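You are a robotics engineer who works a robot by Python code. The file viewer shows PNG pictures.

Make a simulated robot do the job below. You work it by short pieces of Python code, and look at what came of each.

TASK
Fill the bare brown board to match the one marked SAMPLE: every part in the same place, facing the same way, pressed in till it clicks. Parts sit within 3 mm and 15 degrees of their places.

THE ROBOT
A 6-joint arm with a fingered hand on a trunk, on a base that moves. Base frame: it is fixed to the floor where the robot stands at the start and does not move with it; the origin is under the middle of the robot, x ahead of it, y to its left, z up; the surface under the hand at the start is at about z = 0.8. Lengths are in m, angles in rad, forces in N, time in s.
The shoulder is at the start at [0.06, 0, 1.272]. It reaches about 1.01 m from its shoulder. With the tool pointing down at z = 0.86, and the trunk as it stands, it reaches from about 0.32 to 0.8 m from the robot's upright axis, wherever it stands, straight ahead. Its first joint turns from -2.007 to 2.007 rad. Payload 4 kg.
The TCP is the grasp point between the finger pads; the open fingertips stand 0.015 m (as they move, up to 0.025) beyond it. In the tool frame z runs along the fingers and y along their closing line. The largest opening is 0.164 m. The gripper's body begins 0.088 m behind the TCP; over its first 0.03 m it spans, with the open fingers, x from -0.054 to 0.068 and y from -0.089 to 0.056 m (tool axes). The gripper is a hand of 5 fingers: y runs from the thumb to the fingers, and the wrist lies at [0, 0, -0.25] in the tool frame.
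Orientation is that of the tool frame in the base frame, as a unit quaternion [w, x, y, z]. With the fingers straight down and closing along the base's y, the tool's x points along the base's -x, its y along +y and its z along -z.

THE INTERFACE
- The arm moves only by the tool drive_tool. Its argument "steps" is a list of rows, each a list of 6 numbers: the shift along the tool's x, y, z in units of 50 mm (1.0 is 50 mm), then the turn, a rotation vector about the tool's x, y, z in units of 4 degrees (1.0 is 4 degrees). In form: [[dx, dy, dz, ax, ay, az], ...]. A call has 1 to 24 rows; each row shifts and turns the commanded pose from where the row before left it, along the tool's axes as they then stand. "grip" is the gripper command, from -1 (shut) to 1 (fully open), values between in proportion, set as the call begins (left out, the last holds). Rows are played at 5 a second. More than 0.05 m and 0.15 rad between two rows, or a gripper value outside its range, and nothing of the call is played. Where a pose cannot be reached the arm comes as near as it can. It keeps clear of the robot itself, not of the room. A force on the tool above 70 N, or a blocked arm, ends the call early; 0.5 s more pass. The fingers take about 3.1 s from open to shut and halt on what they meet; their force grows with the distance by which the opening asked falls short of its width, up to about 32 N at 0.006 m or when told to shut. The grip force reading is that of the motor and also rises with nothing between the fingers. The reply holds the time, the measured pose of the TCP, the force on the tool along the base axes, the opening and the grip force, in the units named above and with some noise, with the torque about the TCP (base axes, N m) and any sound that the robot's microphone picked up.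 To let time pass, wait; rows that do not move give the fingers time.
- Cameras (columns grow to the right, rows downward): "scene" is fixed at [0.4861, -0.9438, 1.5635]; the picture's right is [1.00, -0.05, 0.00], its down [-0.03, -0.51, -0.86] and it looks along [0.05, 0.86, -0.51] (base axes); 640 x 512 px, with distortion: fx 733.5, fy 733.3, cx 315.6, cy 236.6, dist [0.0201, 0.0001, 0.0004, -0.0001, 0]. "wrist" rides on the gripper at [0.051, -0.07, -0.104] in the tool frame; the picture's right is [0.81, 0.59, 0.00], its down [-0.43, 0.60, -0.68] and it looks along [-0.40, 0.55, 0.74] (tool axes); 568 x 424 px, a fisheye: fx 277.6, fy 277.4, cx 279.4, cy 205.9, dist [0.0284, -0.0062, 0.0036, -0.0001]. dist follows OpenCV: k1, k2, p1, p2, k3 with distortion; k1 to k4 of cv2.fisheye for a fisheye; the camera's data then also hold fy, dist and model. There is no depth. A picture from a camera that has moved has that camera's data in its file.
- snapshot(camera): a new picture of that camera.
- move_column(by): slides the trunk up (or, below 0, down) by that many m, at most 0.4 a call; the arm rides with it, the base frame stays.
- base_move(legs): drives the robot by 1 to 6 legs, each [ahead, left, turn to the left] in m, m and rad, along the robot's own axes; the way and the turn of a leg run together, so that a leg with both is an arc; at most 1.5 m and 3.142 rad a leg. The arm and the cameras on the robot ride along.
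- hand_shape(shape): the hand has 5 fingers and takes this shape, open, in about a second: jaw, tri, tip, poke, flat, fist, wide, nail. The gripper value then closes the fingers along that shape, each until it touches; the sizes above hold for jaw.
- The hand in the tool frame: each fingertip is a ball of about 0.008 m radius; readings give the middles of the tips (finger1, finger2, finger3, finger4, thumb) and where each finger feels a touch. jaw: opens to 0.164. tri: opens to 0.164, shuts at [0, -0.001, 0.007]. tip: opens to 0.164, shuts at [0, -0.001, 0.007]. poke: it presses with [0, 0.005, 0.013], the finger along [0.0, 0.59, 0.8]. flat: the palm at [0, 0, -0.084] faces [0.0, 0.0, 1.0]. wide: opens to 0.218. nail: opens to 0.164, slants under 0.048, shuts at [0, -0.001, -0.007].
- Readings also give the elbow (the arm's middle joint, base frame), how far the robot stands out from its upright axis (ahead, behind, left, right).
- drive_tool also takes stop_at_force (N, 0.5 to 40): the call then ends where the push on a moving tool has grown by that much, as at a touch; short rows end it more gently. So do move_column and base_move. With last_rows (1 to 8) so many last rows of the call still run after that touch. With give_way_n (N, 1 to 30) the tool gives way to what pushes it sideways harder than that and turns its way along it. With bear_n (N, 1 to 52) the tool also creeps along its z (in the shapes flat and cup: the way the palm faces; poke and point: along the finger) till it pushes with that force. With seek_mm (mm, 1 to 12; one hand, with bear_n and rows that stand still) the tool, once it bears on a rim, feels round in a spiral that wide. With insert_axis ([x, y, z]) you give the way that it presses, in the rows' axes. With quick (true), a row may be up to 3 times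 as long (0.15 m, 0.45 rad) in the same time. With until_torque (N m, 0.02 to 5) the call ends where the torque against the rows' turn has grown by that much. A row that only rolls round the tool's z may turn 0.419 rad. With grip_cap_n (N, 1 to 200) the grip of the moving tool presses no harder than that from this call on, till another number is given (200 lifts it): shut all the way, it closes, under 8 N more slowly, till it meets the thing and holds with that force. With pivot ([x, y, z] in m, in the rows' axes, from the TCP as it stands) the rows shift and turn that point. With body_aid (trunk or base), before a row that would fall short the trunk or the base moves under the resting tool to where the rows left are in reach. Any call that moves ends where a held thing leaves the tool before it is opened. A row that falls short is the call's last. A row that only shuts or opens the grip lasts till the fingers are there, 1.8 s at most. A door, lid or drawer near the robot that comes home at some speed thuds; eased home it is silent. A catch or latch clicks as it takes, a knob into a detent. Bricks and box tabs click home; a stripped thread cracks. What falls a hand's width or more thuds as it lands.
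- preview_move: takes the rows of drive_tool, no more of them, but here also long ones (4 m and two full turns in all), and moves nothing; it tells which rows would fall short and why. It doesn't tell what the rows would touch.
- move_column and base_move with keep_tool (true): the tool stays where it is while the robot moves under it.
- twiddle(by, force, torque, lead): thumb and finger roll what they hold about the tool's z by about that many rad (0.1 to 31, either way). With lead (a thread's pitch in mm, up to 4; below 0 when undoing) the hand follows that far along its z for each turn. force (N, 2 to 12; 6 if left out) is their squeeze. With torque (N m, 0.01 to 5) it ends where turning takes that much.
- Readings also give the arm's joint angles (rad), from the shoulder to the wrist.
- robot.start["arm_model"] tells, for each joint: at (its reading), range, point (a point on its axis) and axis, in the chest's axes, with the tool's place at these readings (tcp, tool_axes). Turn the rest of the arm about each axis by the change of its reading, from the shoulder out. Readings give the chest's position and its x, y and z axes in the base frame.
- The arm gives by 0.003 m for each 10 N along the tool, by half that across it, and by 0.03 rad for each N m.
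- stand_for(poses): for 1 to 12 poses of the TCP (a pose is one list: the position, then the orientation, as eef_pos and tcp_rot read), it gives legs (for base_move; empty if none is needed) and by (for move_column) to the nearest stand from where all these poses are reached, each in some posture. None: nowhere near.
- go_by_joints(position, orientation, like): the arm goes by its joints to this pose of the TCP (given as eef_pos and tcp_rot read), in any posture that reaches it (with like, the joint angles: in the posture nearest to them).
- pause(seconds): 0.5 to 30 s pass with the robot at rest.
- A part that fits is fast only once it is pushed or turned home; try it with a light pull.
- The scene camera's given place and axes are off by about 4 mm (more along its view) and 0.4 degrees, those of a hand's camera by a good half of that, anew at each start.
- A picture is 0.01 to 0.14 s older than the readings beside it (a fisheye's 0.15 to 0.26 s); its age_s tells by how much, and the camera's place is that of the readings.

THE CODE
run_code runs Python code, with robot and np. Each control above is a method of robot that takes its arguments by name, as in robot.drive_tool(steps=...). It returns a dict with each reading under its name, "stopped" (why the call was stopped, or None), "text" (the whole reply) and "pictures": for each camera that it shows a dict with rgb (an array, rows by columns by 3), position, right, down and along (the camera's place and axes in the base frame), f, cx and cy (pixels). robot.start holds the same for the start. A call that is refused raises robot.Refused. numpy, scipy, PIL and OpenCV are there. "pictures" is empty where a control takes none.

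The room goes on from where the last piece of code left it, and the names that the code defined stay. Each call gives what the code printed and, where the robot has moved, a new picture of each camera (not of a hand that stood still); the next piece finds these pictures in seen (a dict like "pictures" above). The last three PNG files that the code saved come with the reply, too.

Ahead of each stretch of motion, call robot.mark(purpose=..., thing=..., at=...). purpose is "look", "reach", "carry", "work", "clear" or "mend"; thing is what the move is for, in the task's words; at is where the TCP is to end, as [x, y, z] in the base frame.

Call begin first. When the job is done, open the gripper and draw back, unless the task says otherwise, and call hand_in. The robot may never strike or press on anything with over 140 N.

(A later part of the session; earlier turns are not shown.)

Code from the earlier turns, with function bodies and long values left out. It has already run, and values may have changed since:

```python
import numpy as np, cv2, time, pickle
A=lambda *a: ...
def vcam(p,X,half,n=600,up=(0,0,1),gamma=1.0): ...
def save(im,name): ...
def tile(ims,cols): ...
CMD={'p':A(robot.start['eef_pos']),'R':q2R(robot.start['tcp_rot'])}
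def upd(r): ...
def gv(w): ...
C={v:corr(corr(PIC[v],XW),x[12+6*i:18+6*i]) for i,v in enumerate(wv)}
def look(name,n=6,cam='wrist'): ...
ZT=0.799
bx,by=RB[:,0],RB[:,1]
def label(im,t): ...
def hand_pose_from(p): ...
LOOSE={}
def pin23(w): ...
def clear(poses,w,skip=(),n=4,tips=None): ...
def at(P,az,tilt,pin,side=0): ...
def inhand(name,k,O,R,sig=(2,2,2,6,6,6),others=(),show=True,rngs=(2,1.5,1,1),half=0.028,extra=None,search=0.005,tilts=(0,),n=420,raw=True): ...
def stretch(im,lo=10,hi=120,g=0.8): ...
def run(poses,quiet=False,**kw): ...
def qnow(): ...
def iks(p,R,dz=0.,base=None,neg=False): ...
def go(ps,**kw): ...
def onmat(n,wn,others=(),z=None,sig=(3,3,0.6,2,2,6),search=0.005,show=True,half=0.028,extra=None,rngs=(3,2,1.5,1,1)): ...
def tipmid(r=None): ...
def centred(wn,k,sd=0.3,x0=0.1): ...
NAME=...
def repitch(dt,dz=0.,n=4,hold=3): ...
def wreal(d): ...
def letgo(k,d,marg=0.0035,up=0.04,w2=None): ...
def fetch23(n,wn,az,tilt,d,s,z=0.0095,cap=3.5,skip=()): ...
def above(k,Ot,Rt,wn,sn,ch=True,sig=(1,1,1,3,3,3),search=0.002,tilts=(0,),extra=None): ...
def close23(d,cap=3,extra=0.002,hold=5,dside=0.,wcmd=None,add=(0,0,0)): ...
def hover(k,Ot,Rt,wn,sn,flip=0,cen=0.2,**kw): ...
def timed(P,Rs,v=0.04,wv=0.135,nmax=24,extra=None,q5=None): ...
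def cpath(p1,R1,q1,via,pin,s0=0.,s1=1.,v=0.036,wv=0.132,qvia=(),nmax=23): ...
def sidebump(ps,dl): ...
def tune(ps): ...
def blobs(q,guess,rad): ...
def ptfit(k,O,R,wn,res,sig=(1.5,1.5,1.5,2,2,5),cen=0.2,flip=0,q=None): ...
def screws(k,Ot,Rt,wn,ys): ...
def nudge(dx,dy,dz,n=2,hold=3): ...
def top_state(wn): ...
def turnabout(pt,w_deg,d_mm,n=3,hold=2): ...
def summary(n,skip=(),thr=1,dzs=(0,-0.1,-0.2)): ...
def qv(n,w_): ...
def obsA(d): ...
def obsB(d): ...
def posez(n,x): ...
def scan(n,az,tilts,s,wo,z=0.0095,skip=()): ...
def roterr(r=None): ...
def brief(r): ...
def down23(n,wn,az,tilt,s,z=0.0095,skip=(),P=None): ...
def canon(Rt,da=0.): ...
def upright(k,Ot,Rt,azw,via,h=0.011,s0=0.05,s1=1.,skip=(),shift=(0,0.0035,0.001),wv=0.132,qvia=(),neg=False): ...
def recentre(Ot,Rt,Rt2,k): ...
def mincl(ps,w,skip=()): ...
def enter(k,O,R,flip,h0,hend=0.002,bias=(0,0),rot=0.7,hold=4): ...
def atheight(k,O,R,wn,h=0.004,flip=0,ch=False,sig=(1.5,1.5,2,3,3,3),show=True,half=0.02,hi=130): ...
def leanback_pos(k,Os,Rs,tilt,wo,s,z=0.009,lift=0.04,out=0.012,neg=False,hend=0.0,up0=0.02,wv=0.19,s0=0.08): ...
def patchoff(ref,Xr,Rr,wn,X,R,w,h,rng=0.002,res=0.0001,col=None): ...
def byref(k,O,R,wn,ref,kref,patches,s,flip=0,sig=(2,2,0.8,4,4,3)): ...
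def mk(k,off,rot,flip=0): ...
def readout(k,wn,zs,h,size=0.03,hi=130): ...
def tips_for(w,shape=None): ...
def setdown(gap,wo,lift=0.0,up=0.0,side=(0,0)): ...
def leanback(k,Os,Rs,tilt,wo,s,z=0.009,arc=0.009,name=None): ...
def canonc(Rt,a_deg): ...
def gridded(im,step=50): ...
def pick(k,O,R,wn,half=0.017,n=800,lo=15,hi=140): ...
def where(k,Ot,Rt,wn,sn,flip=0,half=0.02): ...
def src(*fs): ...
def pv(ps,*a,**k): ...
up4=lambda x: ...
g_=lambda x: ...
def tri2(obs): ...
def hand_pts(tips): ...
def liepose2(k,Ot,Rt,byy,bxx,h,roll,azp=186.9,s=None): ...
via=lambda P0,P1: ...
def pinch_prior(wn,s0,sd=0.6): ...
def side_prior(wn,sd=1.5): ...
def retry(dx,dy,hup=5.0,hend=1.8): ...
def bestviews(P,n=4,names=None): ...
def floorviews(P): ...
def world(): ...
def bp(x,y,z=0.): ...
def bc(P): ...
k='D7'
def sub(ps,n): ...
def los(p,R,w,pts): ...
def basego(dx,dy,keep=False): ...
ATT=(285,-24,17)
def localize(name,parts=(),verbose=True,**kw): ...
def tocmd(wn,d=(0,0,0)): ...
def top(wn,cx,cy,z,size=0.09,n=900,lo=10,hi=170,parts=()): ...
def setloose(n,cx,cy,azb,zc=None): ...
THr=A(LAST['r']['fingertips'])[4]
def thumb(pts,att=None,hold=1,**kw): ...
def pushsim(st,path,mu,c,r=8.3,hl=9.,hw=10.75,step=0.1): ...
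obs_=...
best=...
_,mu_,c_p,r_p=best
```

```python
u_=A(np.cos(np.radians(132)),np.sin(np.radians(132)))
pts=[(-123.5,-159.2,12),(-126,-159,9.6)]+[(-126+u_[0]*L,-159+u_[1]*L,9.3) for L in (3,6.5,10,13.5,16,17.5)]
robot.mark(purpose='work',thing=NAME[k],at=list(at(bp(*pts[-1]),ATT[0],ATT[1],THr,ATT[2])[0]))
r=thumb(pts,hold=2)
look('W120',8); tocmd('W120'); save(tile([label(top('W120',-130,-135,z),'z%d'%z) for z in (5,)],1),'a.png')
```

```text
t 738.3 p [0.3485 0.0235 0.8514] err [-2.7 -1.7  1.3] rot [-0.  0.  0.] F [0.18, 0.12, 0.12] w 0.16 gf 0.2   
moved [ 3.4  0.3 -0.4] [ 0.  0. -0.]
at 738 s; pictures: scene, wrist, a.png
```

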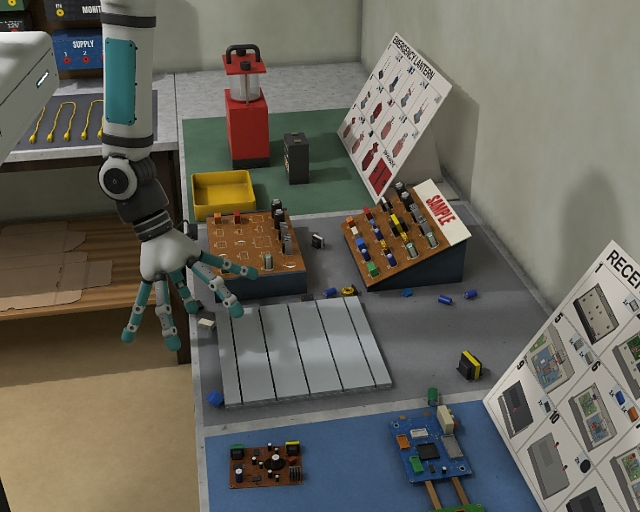

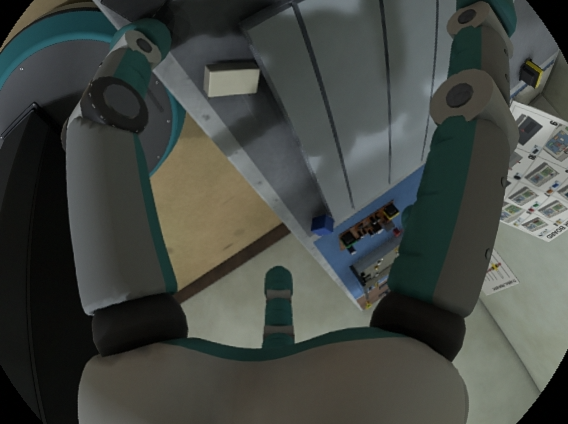

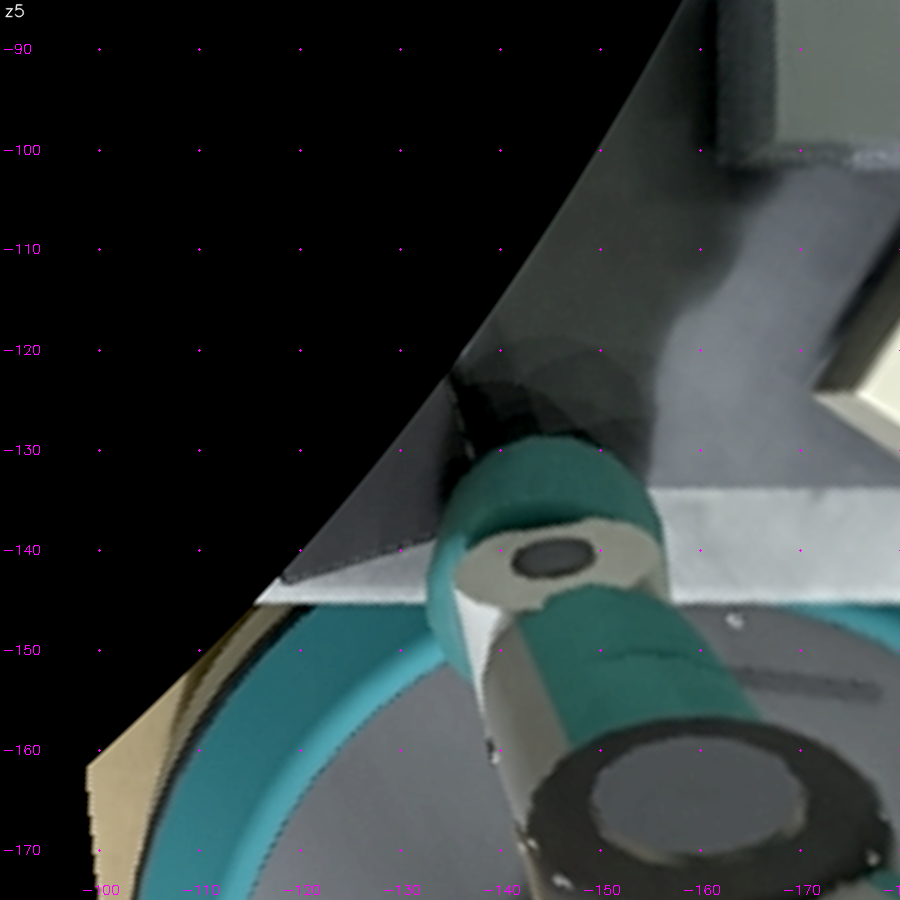

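```python
setloose('D7',-131.7,-126.4,196); s0=A(-137.7,-146.0)
for az in (90,100,110):
    print(az,[np.round(pushsim((-131.7,-126.4,196),[s0,A(s0)+L*A(np.cos(np.radians(az)),np.sin(np.radians(az)))],0.2,16,7.2)).tolist() for L in (8,11,14)])
u_=A(np.cos(np.radians(100)),np.sin(np.radians(100)))
pts=[(s0[0]+u_[0]*L,s0[1]+u_[1]*L,9.3) for L in (2.5,5.5,8.5,11)]
robot.mark(purpose='work',thing=NAME[k],at=list(at(bp(*pts[-1]),ATT[0],ATT[1],THr,ATT[2])[0]))
r=thumb(pts,hold=2)
look('W121',8); tocmd('W121'); save(tile([label(top('W121',-130,-125,z),'z%d'%z) for z in (5,)],1),'a.png')
```

```text
90 [[-130.0, -119.0, 189.0], [-130.0, -116.0, 186.0], [-129.0, -114.0, 183.0]]
100 [[-131.0, -119.0, 187.0], [-131.0, -117.0, 183.0], [-131.0, -114.0, 179.0]]
110 [[-132.0, -120.0, 185.0], [-132.0, -118.0, 181.0], [-132.0, -116.0, 176.0]]
t 739.7 p [0.3446 0.034  0.853 ] err [-3.4 -1.7  2.9] rot [-0.2 -0.  -0.1] F [0.14, 0.32, -0.45] w 0.1597 gf 0.1   
moved [ 4.   0.3 -0.9] [0. 0. 0.]
at 740 s; pictures: scene, wrist, a.png
```

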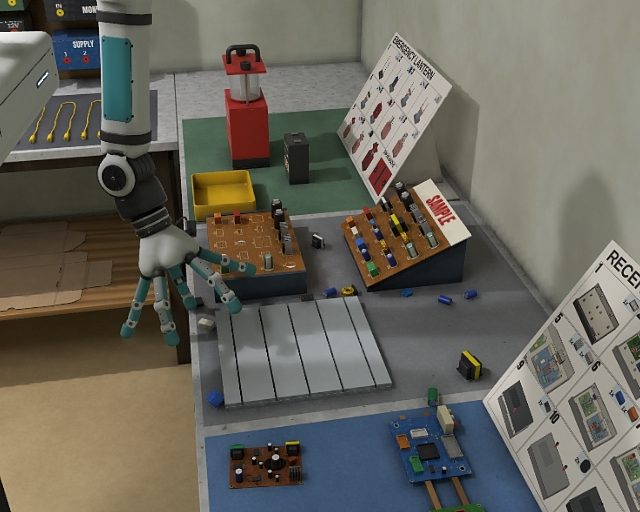

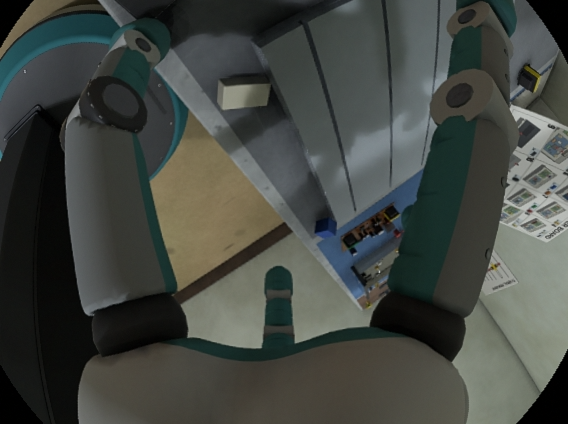

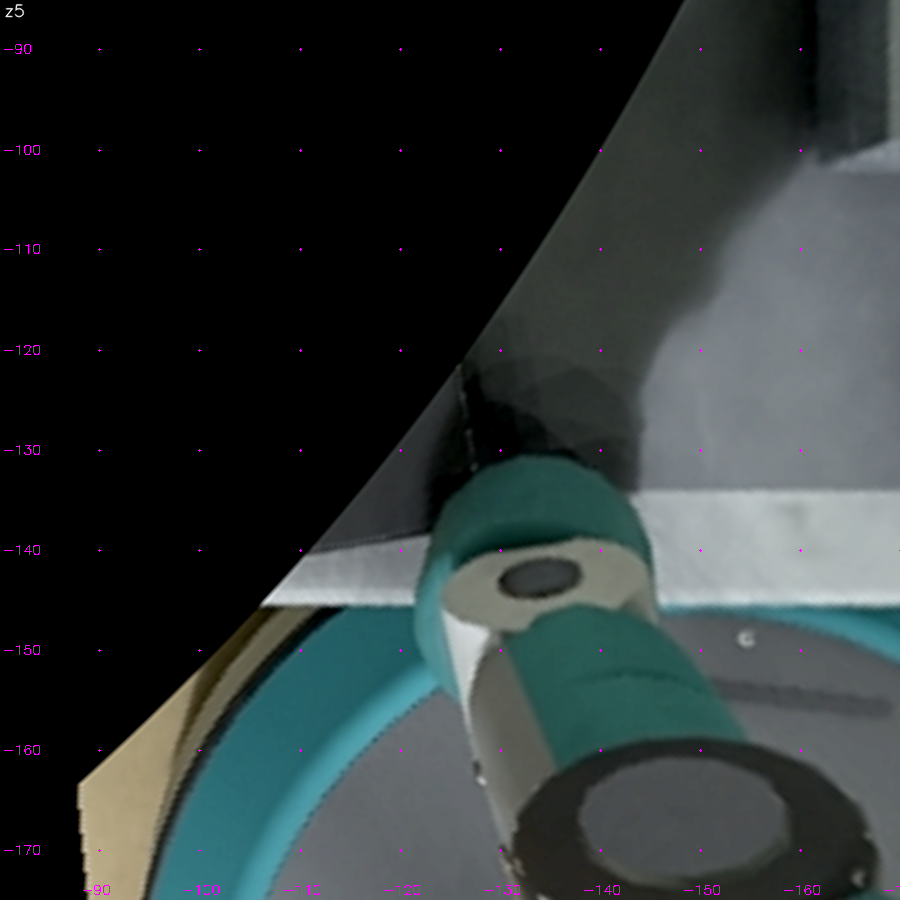

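```python
setloose('D7',-130.2,-116.3,189); o=LOOSE['D7']
def chk2(ps,w0,w1,skip=(),n=4,rate=0.0105):
    out={}
    pp=[(CMD['p'],CMD['R'])]+list(ps)
    for i in range(1,len(pp)):
        w_=w0+np.sign(w1-w0)*min(abs(w1-w0),rate*i)
        for c in clear([pp[i]],w_,skip=skip,n=4):
            if c[1] not in out or c[0]<out[c[1]][0]: out[c[1]]=(c[0],c[1],c[2],i-1)
    return sorted(out.values())[:n]
wo=wreal(0.0215+0.007); pin=pin23(wo); LE=-53
Pp=o['O']+o['R'][:,2]*0.0135; Pp[2]=ZT+0.022; azh=6.9+7
pb,Rb=at(Pp,azh,LE,pin); qb,mb=iks(pb,Rb); print(np.round(qnow(),2),np.round(qb,2),mb)
P0=CMD['p']+CMD['R']@pin; print(bc(P0),bc(Pp))
ps=cpath(pb,Rb,qb,[(0.15,P0+A(0,0,0.022)),(0.5,0.5*(P0+Pp)+A(0,0,0.035)-bx*0.02),(0.85,Pp+A(0,0,0.012)-bx*0.008)],pin,s0=0.05,s1=0.9,wv=0.12)
print(len(ps),chk2(ps,0.16,wo,n=6)); ok=pv(ps)
```

```text
[-1.02  1.29  0.    2.03 -1.77  0.51 -2.2 ] [-1.44  1.65  0.    1.86 -2.15  1.1  -2.75] 0.25150087061949655
[-125.1 -240.4   56.7] [-134.6 -117.    22. ]
15 [(11.8, 'D7', 'f2.0', 14), (12.6, 'bJ20', 'f1.0', 4), (14.0, 'table', 'f2.0', 14), (22.5, 'board', 'f1.0', 5), (28.7, 'F17', 'f3.0', 14), (41.2, 'plate', 'th.0', 1)]
   every row is in reach
at 740 s; pictures: scene, wrist
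```

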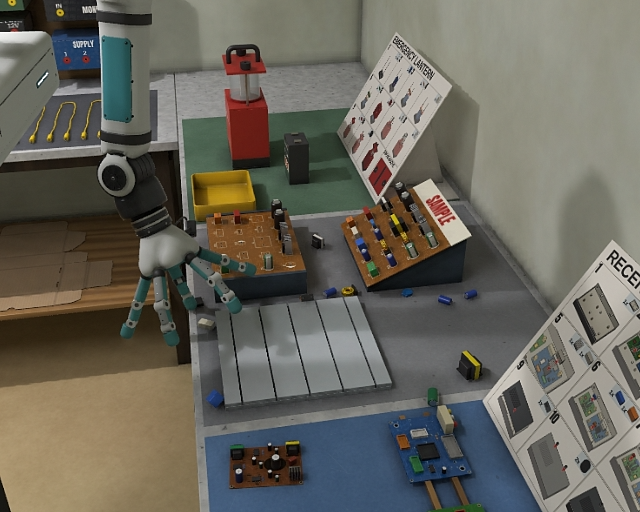

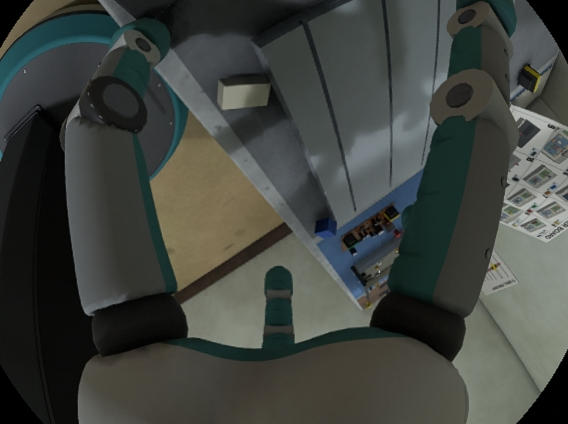

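```python
robot.mark(purpose='reach',thing=NAME[k],at=list(pb))
r=go(ps+[ps[-1]],grip=gv(wo))
look('W122',12); look('S78',6,'scene'); tocmd('W122')
onmat('D7','W122',['S78'],half=0.03,search=0.003,sig=(2,2,0.6,0.5,0.5,4)); o=LOOSE['D7']; print(bc(o['O']+o['R'][:,2]*0.009))
q=pick(k,o['O'],o['R'],'W122',half=0.03,n=900,lo=10,hi=200)
```

```text
t 743.8 p [0.3078 0.1225 0.8027] err [-3.1 -1.6  0.4] rot [-0.  -0.  -0.2] F [0.2, 0.5, 0.3] w 0.0558 gf 0.1   
  q [-1.457, 1.651, 0.0, 1.868, -2.14, 1.098, -2.74]
moved [ 3.2  0.4 -0.3] [0. 0. 0.]
D7 centre [0.336  0.1325 0.802 ] moved [-1.5  1.6  0.5] az -165.4 pitch -0.2 roll 0.2 score 0.69
[-131.5 -114.5    3. ]
at 744 s; pictures: scene, wrist, a.png
```

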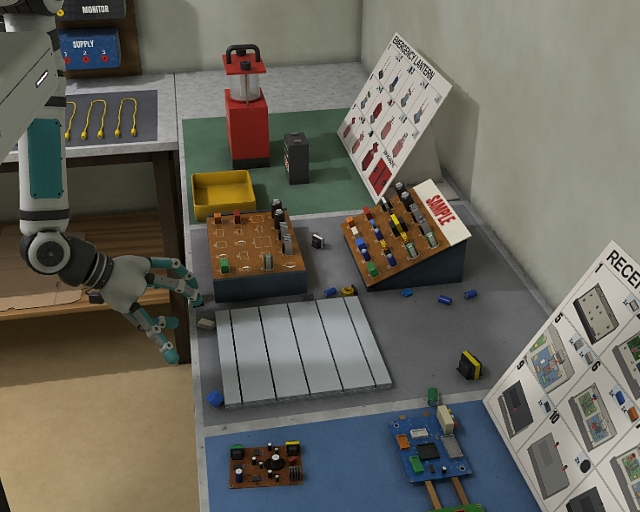

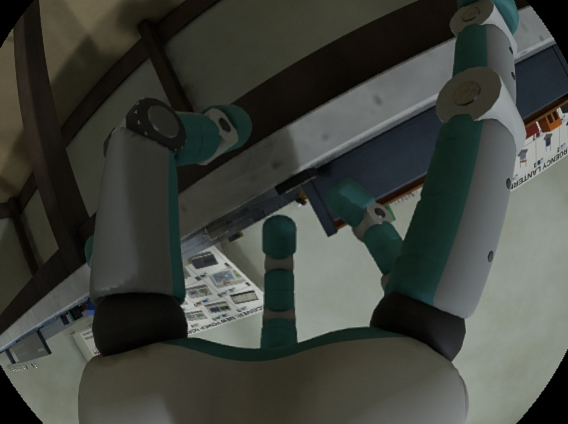

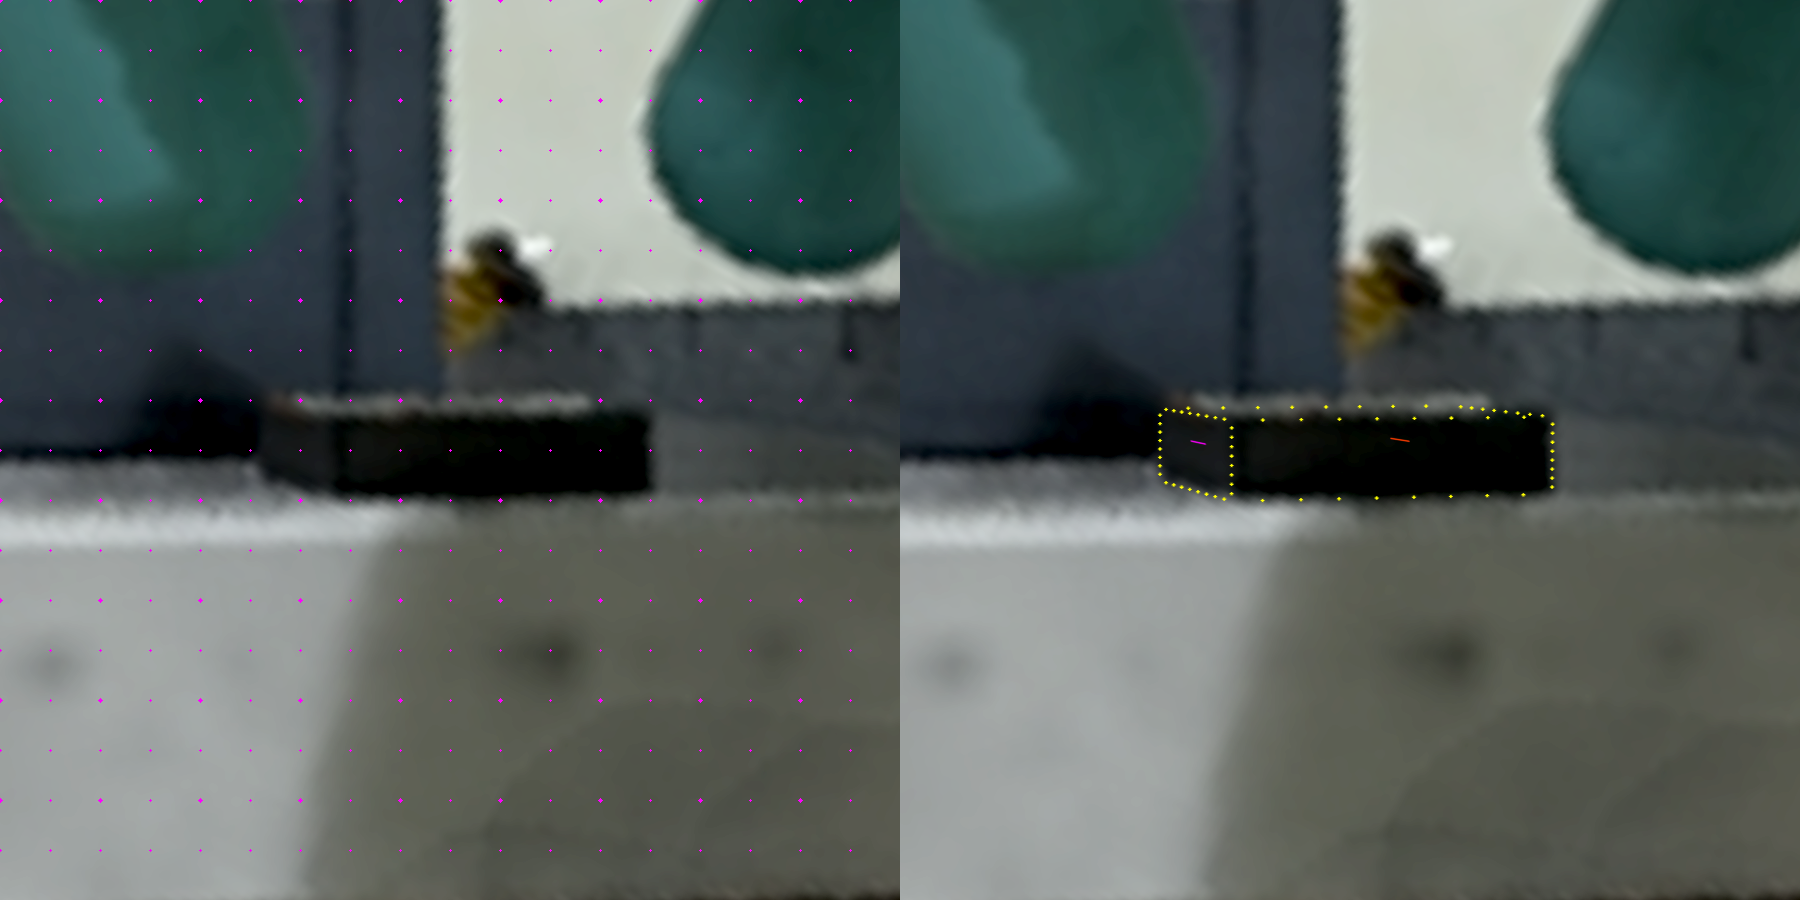

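```python
pin=tipmid(); Pp=o['O']+o['R'][:,2]*0.0128; Pp[2]=ZT+0.0093; pb,Rb=at(Pp,azh,LE,pin); p=CMD['p'].copy(); print(bc(Pp),np.round((pb-p)*1e3,1))
ps=[(p+(pb-p)*A(a,a,b),Rb) for a,b in ((0.6,0.2),(1,0.55),(1,0.85),(1,1))]
print(clear(ps,wo,n=4)); robot.mark(purpose='reach',thing=NAME[k],at=list(pb))
r=run(ps+[ps[-1]]*2)
look('W123',8); tocmd('W123'); q=pick(k,o['O'],o['R'],'W123',half=0.03,n=900,lo=10,hi=200)
```

```text
[-135.2 -115.     9.3] [  0.6   1.9 -12.8]
[(1.2, 'table', 'f2.0', 3), (2.4, 'D7', 'f2.0', 3), (25.9, 'F17', 'f3.1', 3), (26.6, 'board', 'f3.0', 1)]
t 745.1 p [0.3081 0.1247 0.7906] err [-3.5 -1.3  1.1] rot [-0.  -0.  -0.2] F [-0.4, 0.07, 0.37] w 0.0558 gf 0.0   
moved [ 3.2  0.7 -1.1] [0. 0. 0.]
at 745 s; pictures: scene, wrist, a.png
```

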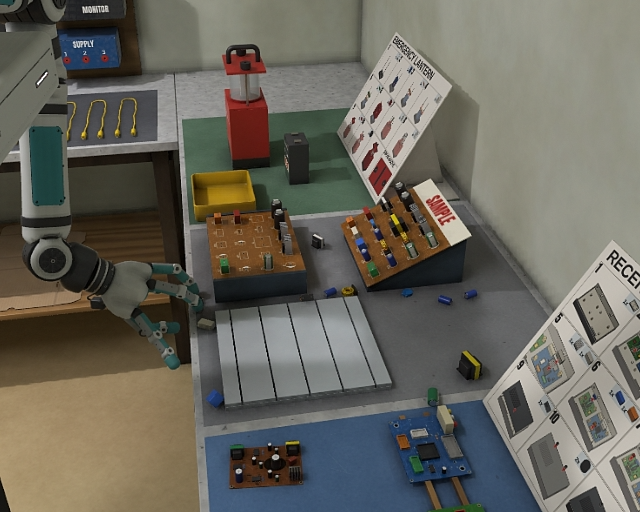

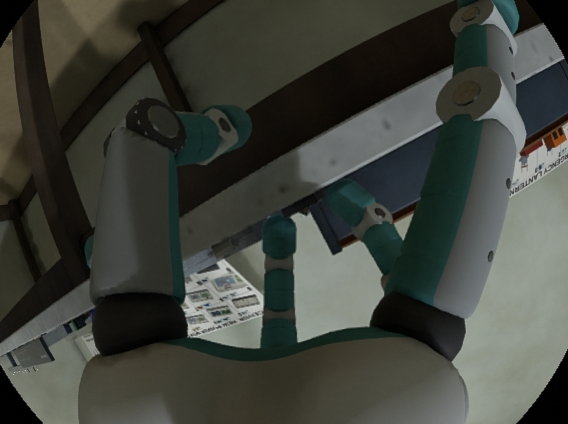

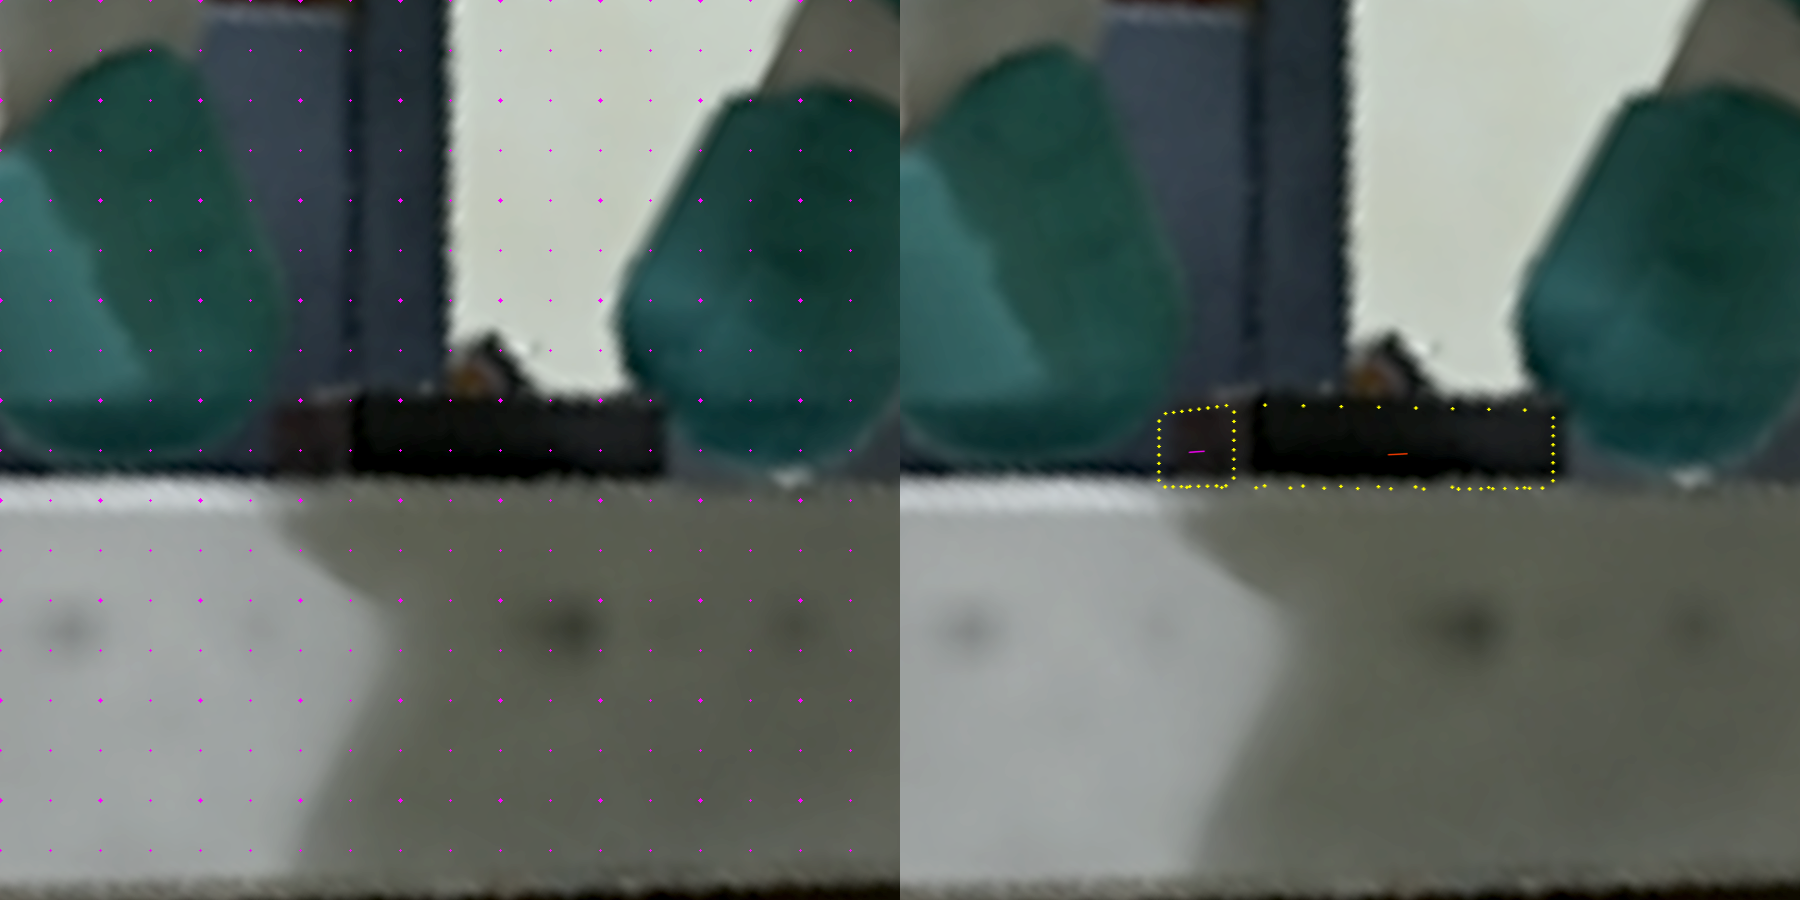

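```python
r=close23(0.0195,3.5,extra=0.001,dside=-0.0008,add=(0,0,-0.0018))
look('W124',8); tocmd('W124'); q=pick(k,o['O'],o['R'],'W124',half=0.03,n=900,lo=10,hi=200)
```

```text
t 746.9 p [0.3115 0.1235 0.7933] err [-3.8 -2.6  0.7] rot [-0.  -0.  -0.2] F [-0.3, 0.1, 2.3] w 0.0416 gf 3.6   {2: [14.1, 19.7, 11.3], 3: [-15.9, 20.4, 11.6]}
  tips [[16.1, 23.1, 6.1], [-16.6, 22.9, 5.6], [0.3, -25.5, 5.6]]
moved [ 4.4  1.6 -0.4] [ 0. -0.  0.]
at 749 s; pictures: scene, wrist, a.png
```

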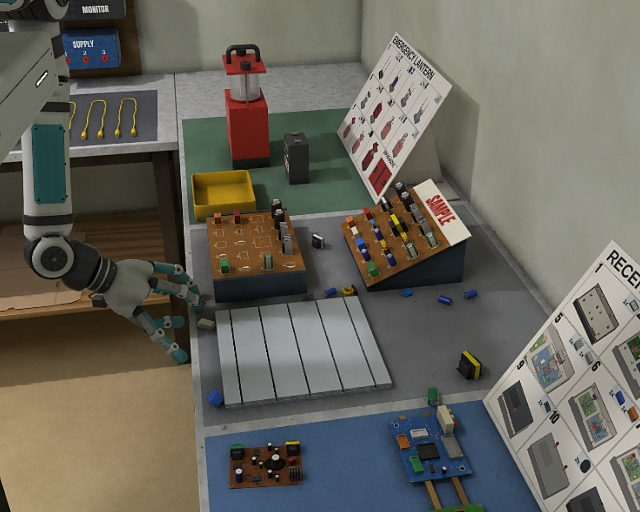

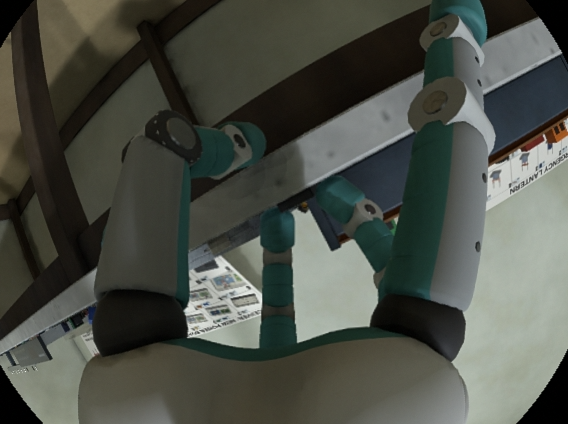

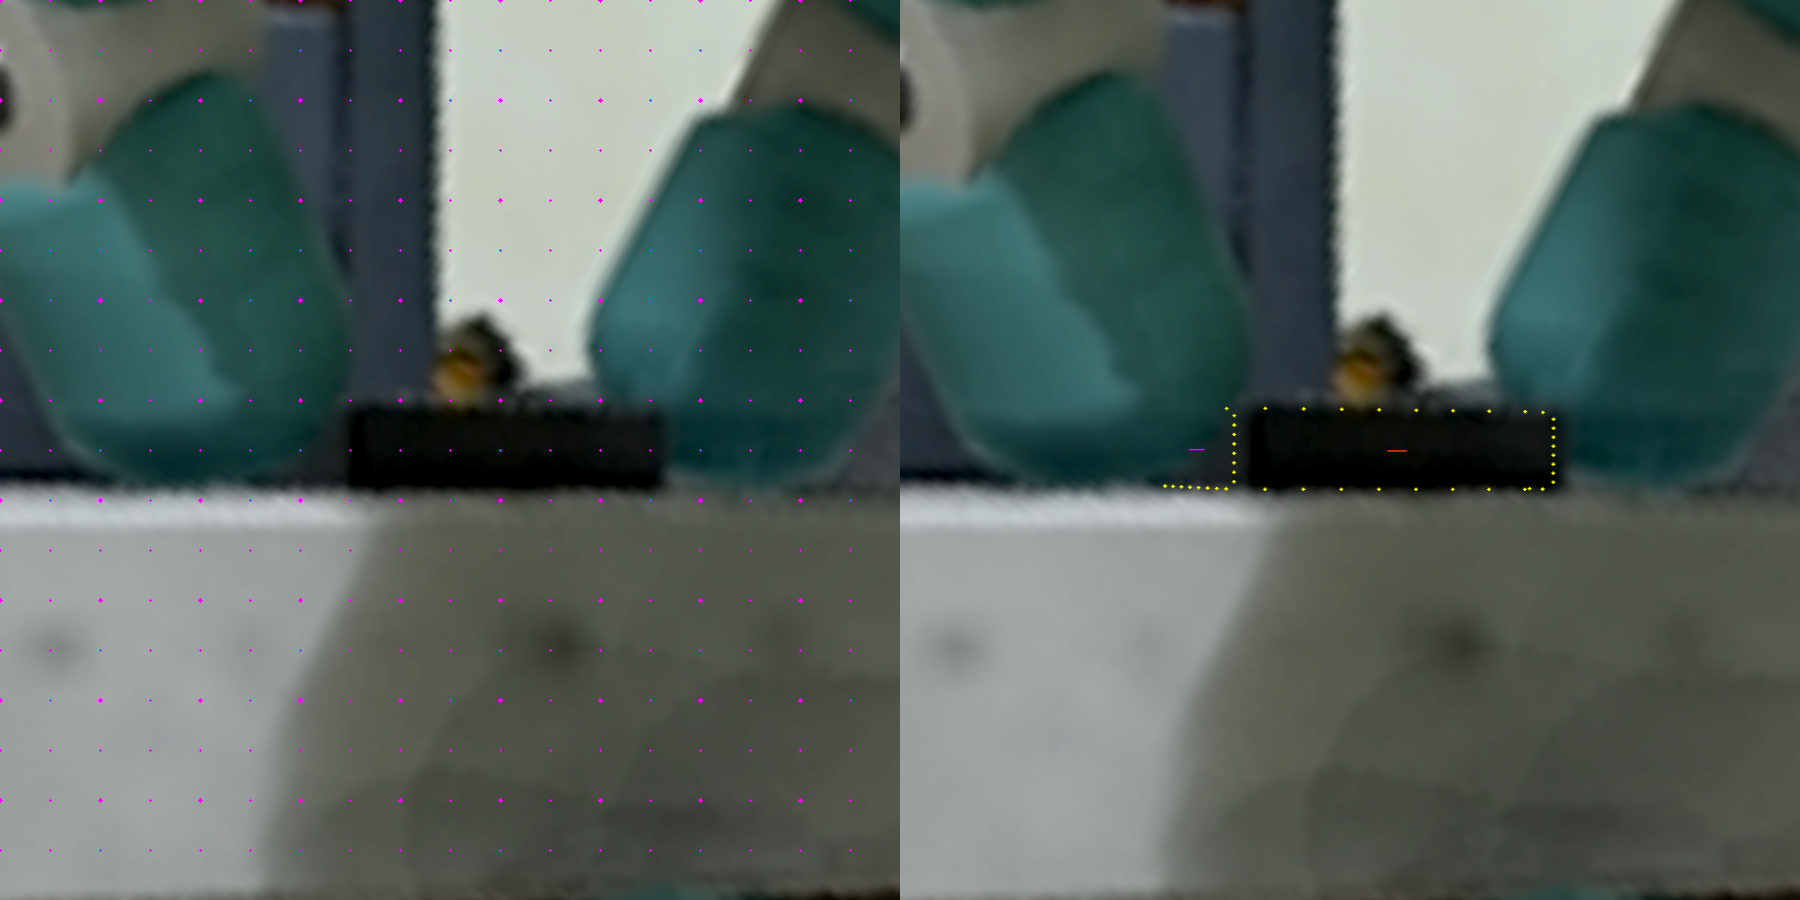

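```python
p=CMD['p'].copy(); R_=CMD['R']; robot.mark(purpose='carry',thing=NAME[k],at=list(p+A(0,0,0.008)))
r=run([(p+A(0,0,h),R_) for h in (0.0015,0.004,0.007,0.008,0.008,0.008)])
print(np.round(A(r['fingertips'])[[1,2,4]]*1e3,1).tolist())
look('W125',8); tocmd('W125'); q=pick(k,o['O']+A(0,0,0.006),o['R'],'W125',half=0.03,n=900,lo=10,hi=200)
```

```text
t 751.0 p [0.3131 0.1246 0.8017] err [-2.2 -1.5  1.1] rot [-0.  -0.  -0.2] F [0.31, -0.15, 0.69] w 0.0371 gf 3.9   {2: [11.4, 17.7, 8.3], 3: [-11.5, 18.1, 8.8]}
[[16.7, 20.4, 6.2], [-17.4, 20.7, 6.4], [0.0, -23.0, 4.3]]
moved [ 3.7  1.  -0.8] [0. 0. 0.]
at 753 s; pictures: scene, wrist, a.png
```

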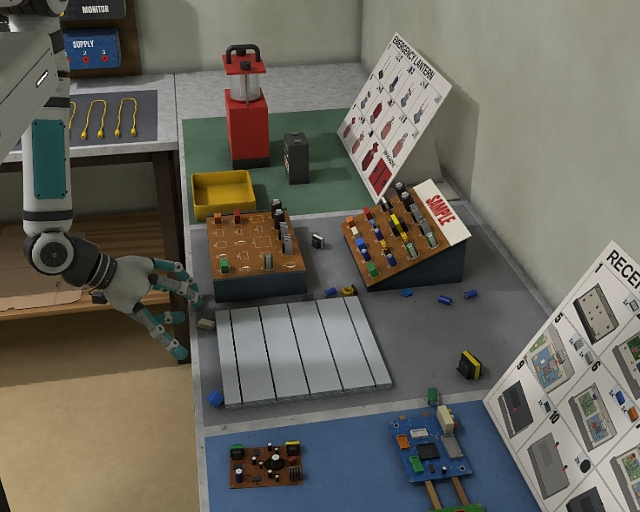

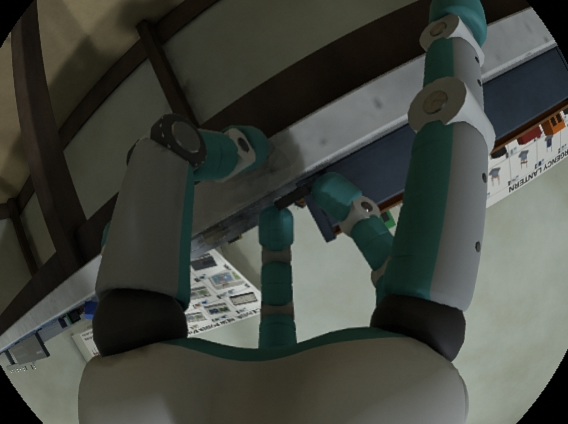

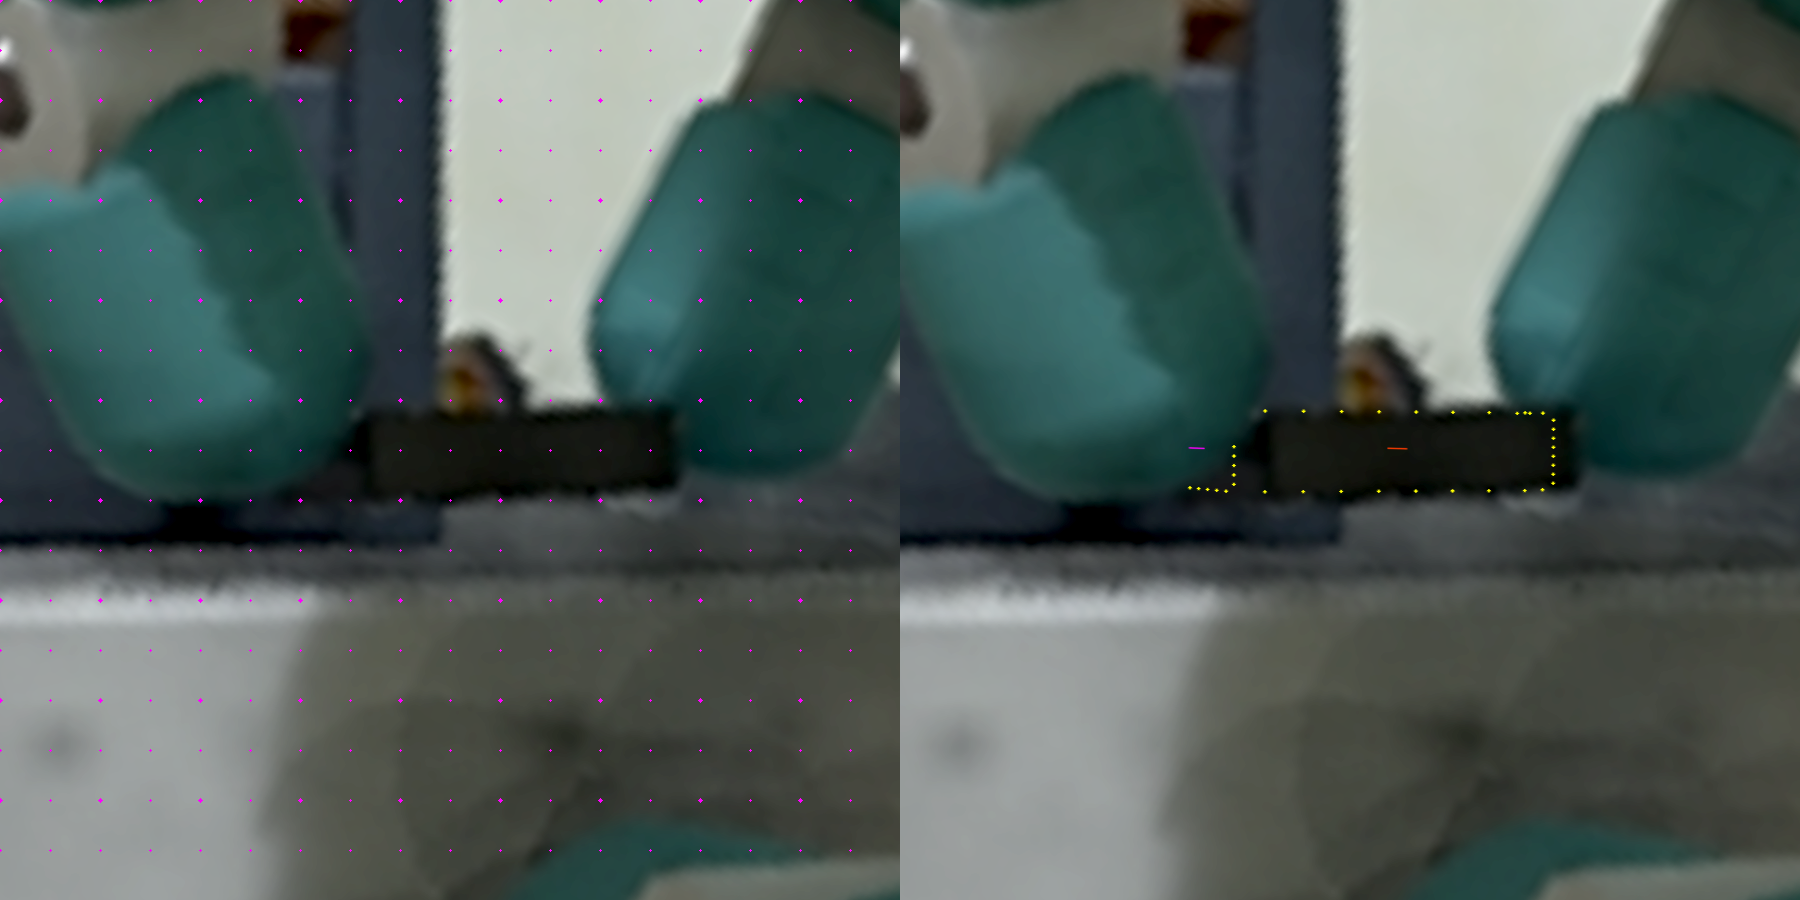

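```python
p=CMD['p'].copy()
r=run([(p+A(0,0,h)+bx*h*0.3,R_) for h in (0.001,0.003,0.005,0.006,0.006,0.006)],grip_cap_n=6)
print(np.round(A(r['fingertips'])[[1,2,4]]*1e3,1).tolist())
look('W126',8); tocmd('W126'); look('S79',6,'scene')
O,R,Ot,Rt=inhand('W126',k,o['O']+A(0,0,0.012)-by*0.002+bx*0.002,o['R'],sig=(1,1,1,3,3,3),search=0.002,show=False)
print('tips in part',np.round((A(r['fingertips'])[[1,2]]-Ot)@Rt*1e3,1).tolist())
q=pick(k,O,R,'W126',half=0.03,n=900,lo=10,hi=200)
```

```text
t 757.1 p [0.3135 0.124  0.8078] err [-3.6 -2.3  1.2] rot [-0.  -0.  -0.2] F [-0.09, -0.1, 0.02] w 0.0362 gf 6.3   {2: [10.9, 14.4, 7.5], 3: [-11.2, 15.1, 8.0]}
[[16.6, 16.8, 5.3], [-15.5, 17.8, 5.1], [0.2, -18.7, 3.8]]
moved [ 3.  -0.1 -0.5] [0. 0. 0.]
fit [-0.26 -0.06 -0.22 -0.42 -0.99  2.46] sd [0.96 0.36 0.13 2.2  0.94 0.91] n [48]
 score 0.38 base [0.3467 0.1329 0.812 ] axis [-0.9691 -0.2459 -0.0208] yaz 104.2 | tool: base [-0.7 22.4 21. ] axis [-0.0087 -0.6175 -0.7865]
tips in part [[5.9, 17.2, 15.6], [5.6, -14.9, 15.5]]
at 763 s; pictures: scene, wrist, a.png
```

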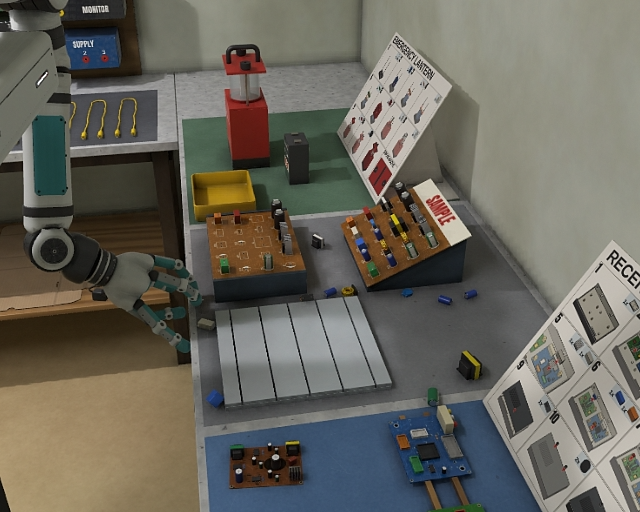

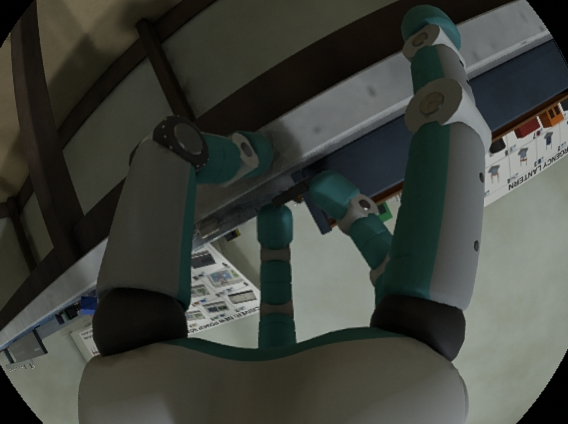

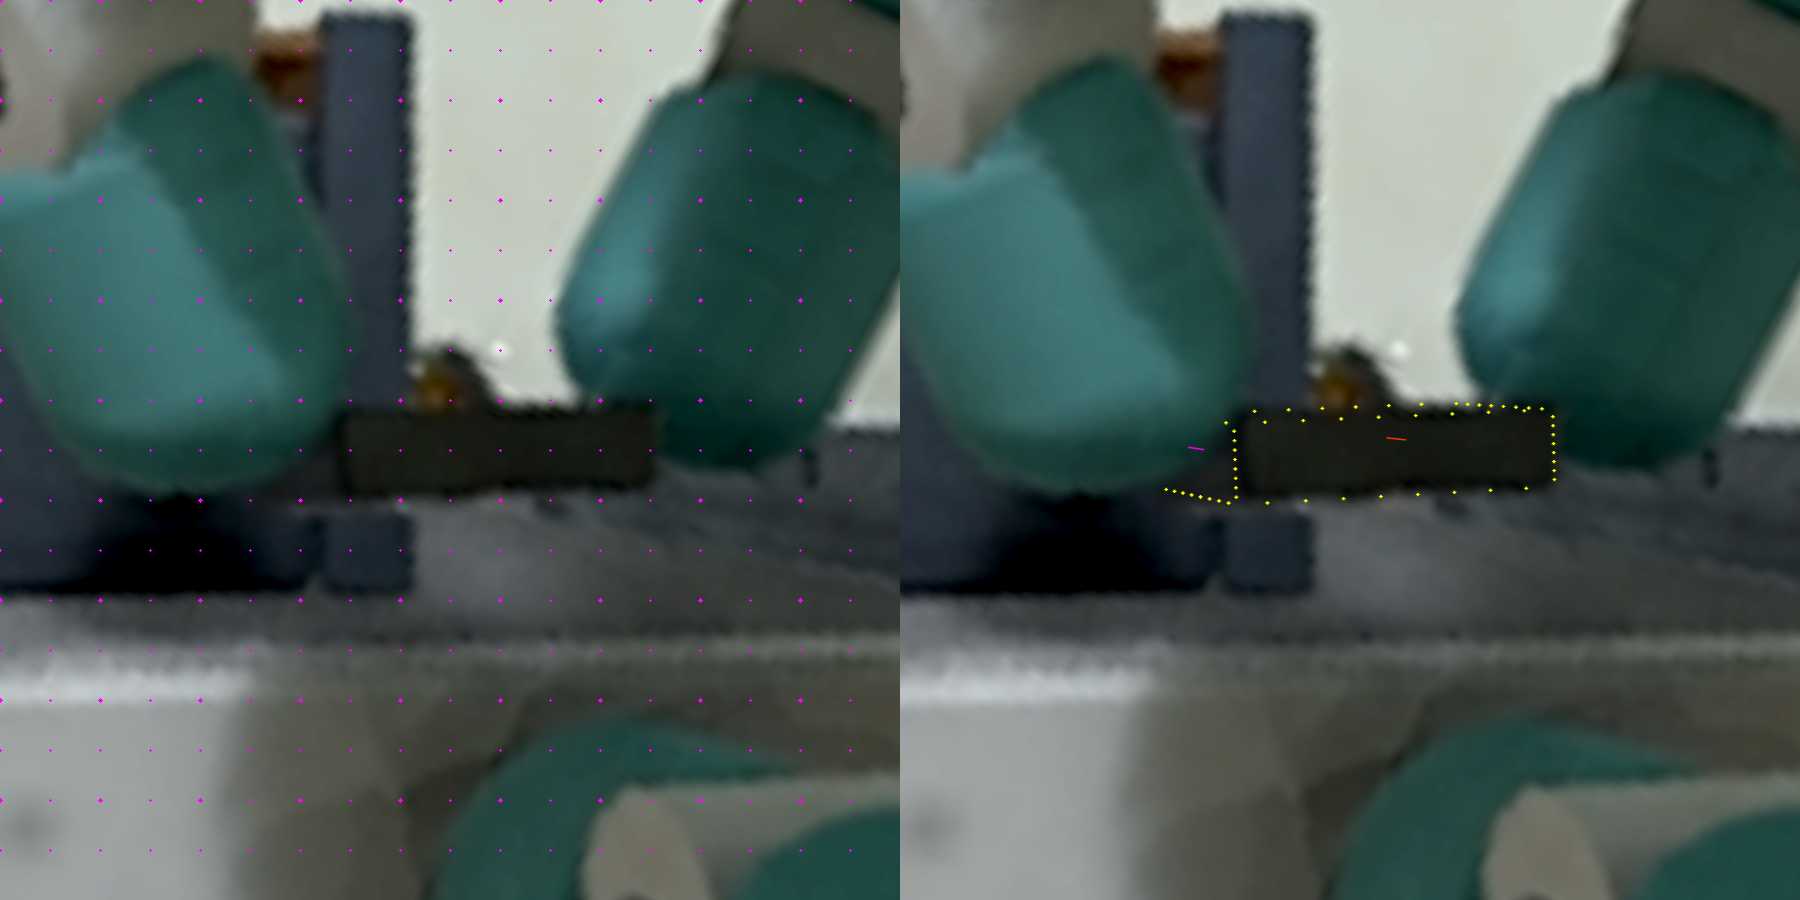

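```python
look('W127',8); tocmd('W127')
hp,hR=hand_pose_from(C['W127']); ims=[]
for n in ('W125','W126','W127'):
    hp,hR=hand_pose_from(C[n]); ims.append(label(gridded(stretch(vcam(C[n],hp+hR@A(0,0.016,0.012),0.025,650)['rgb'],10,200,0.75)),n))
save(tile(ims,3),'a.png')
r=upd(robot.pause(seconds=0.5)); brief(r); print(np.round(A(r['fingertips'])[[1,2,4]]*1e3,1).tolist())
```

```text
moved [ 3.  -0.1 -0.5] [0. 0. 0.]
t 769.5 p [0.3135 0.1241 0.8077] err [-3.6 -2.2  1.1] rot [-0.  -0.  -0.2] F [-0.24, -0.21, -0.35] w 0.0362 gf 6.0   {2: [11.6, 14.5, 8.1], 3: [-10.3, 14.6, 6.6]}
[[16.6, 16.8, 5.3], [-15.5, 17.8, 5.1], [0.2, -18.7, 3.8]]
at 770 s; pictures: scene, wrist, a.png
```

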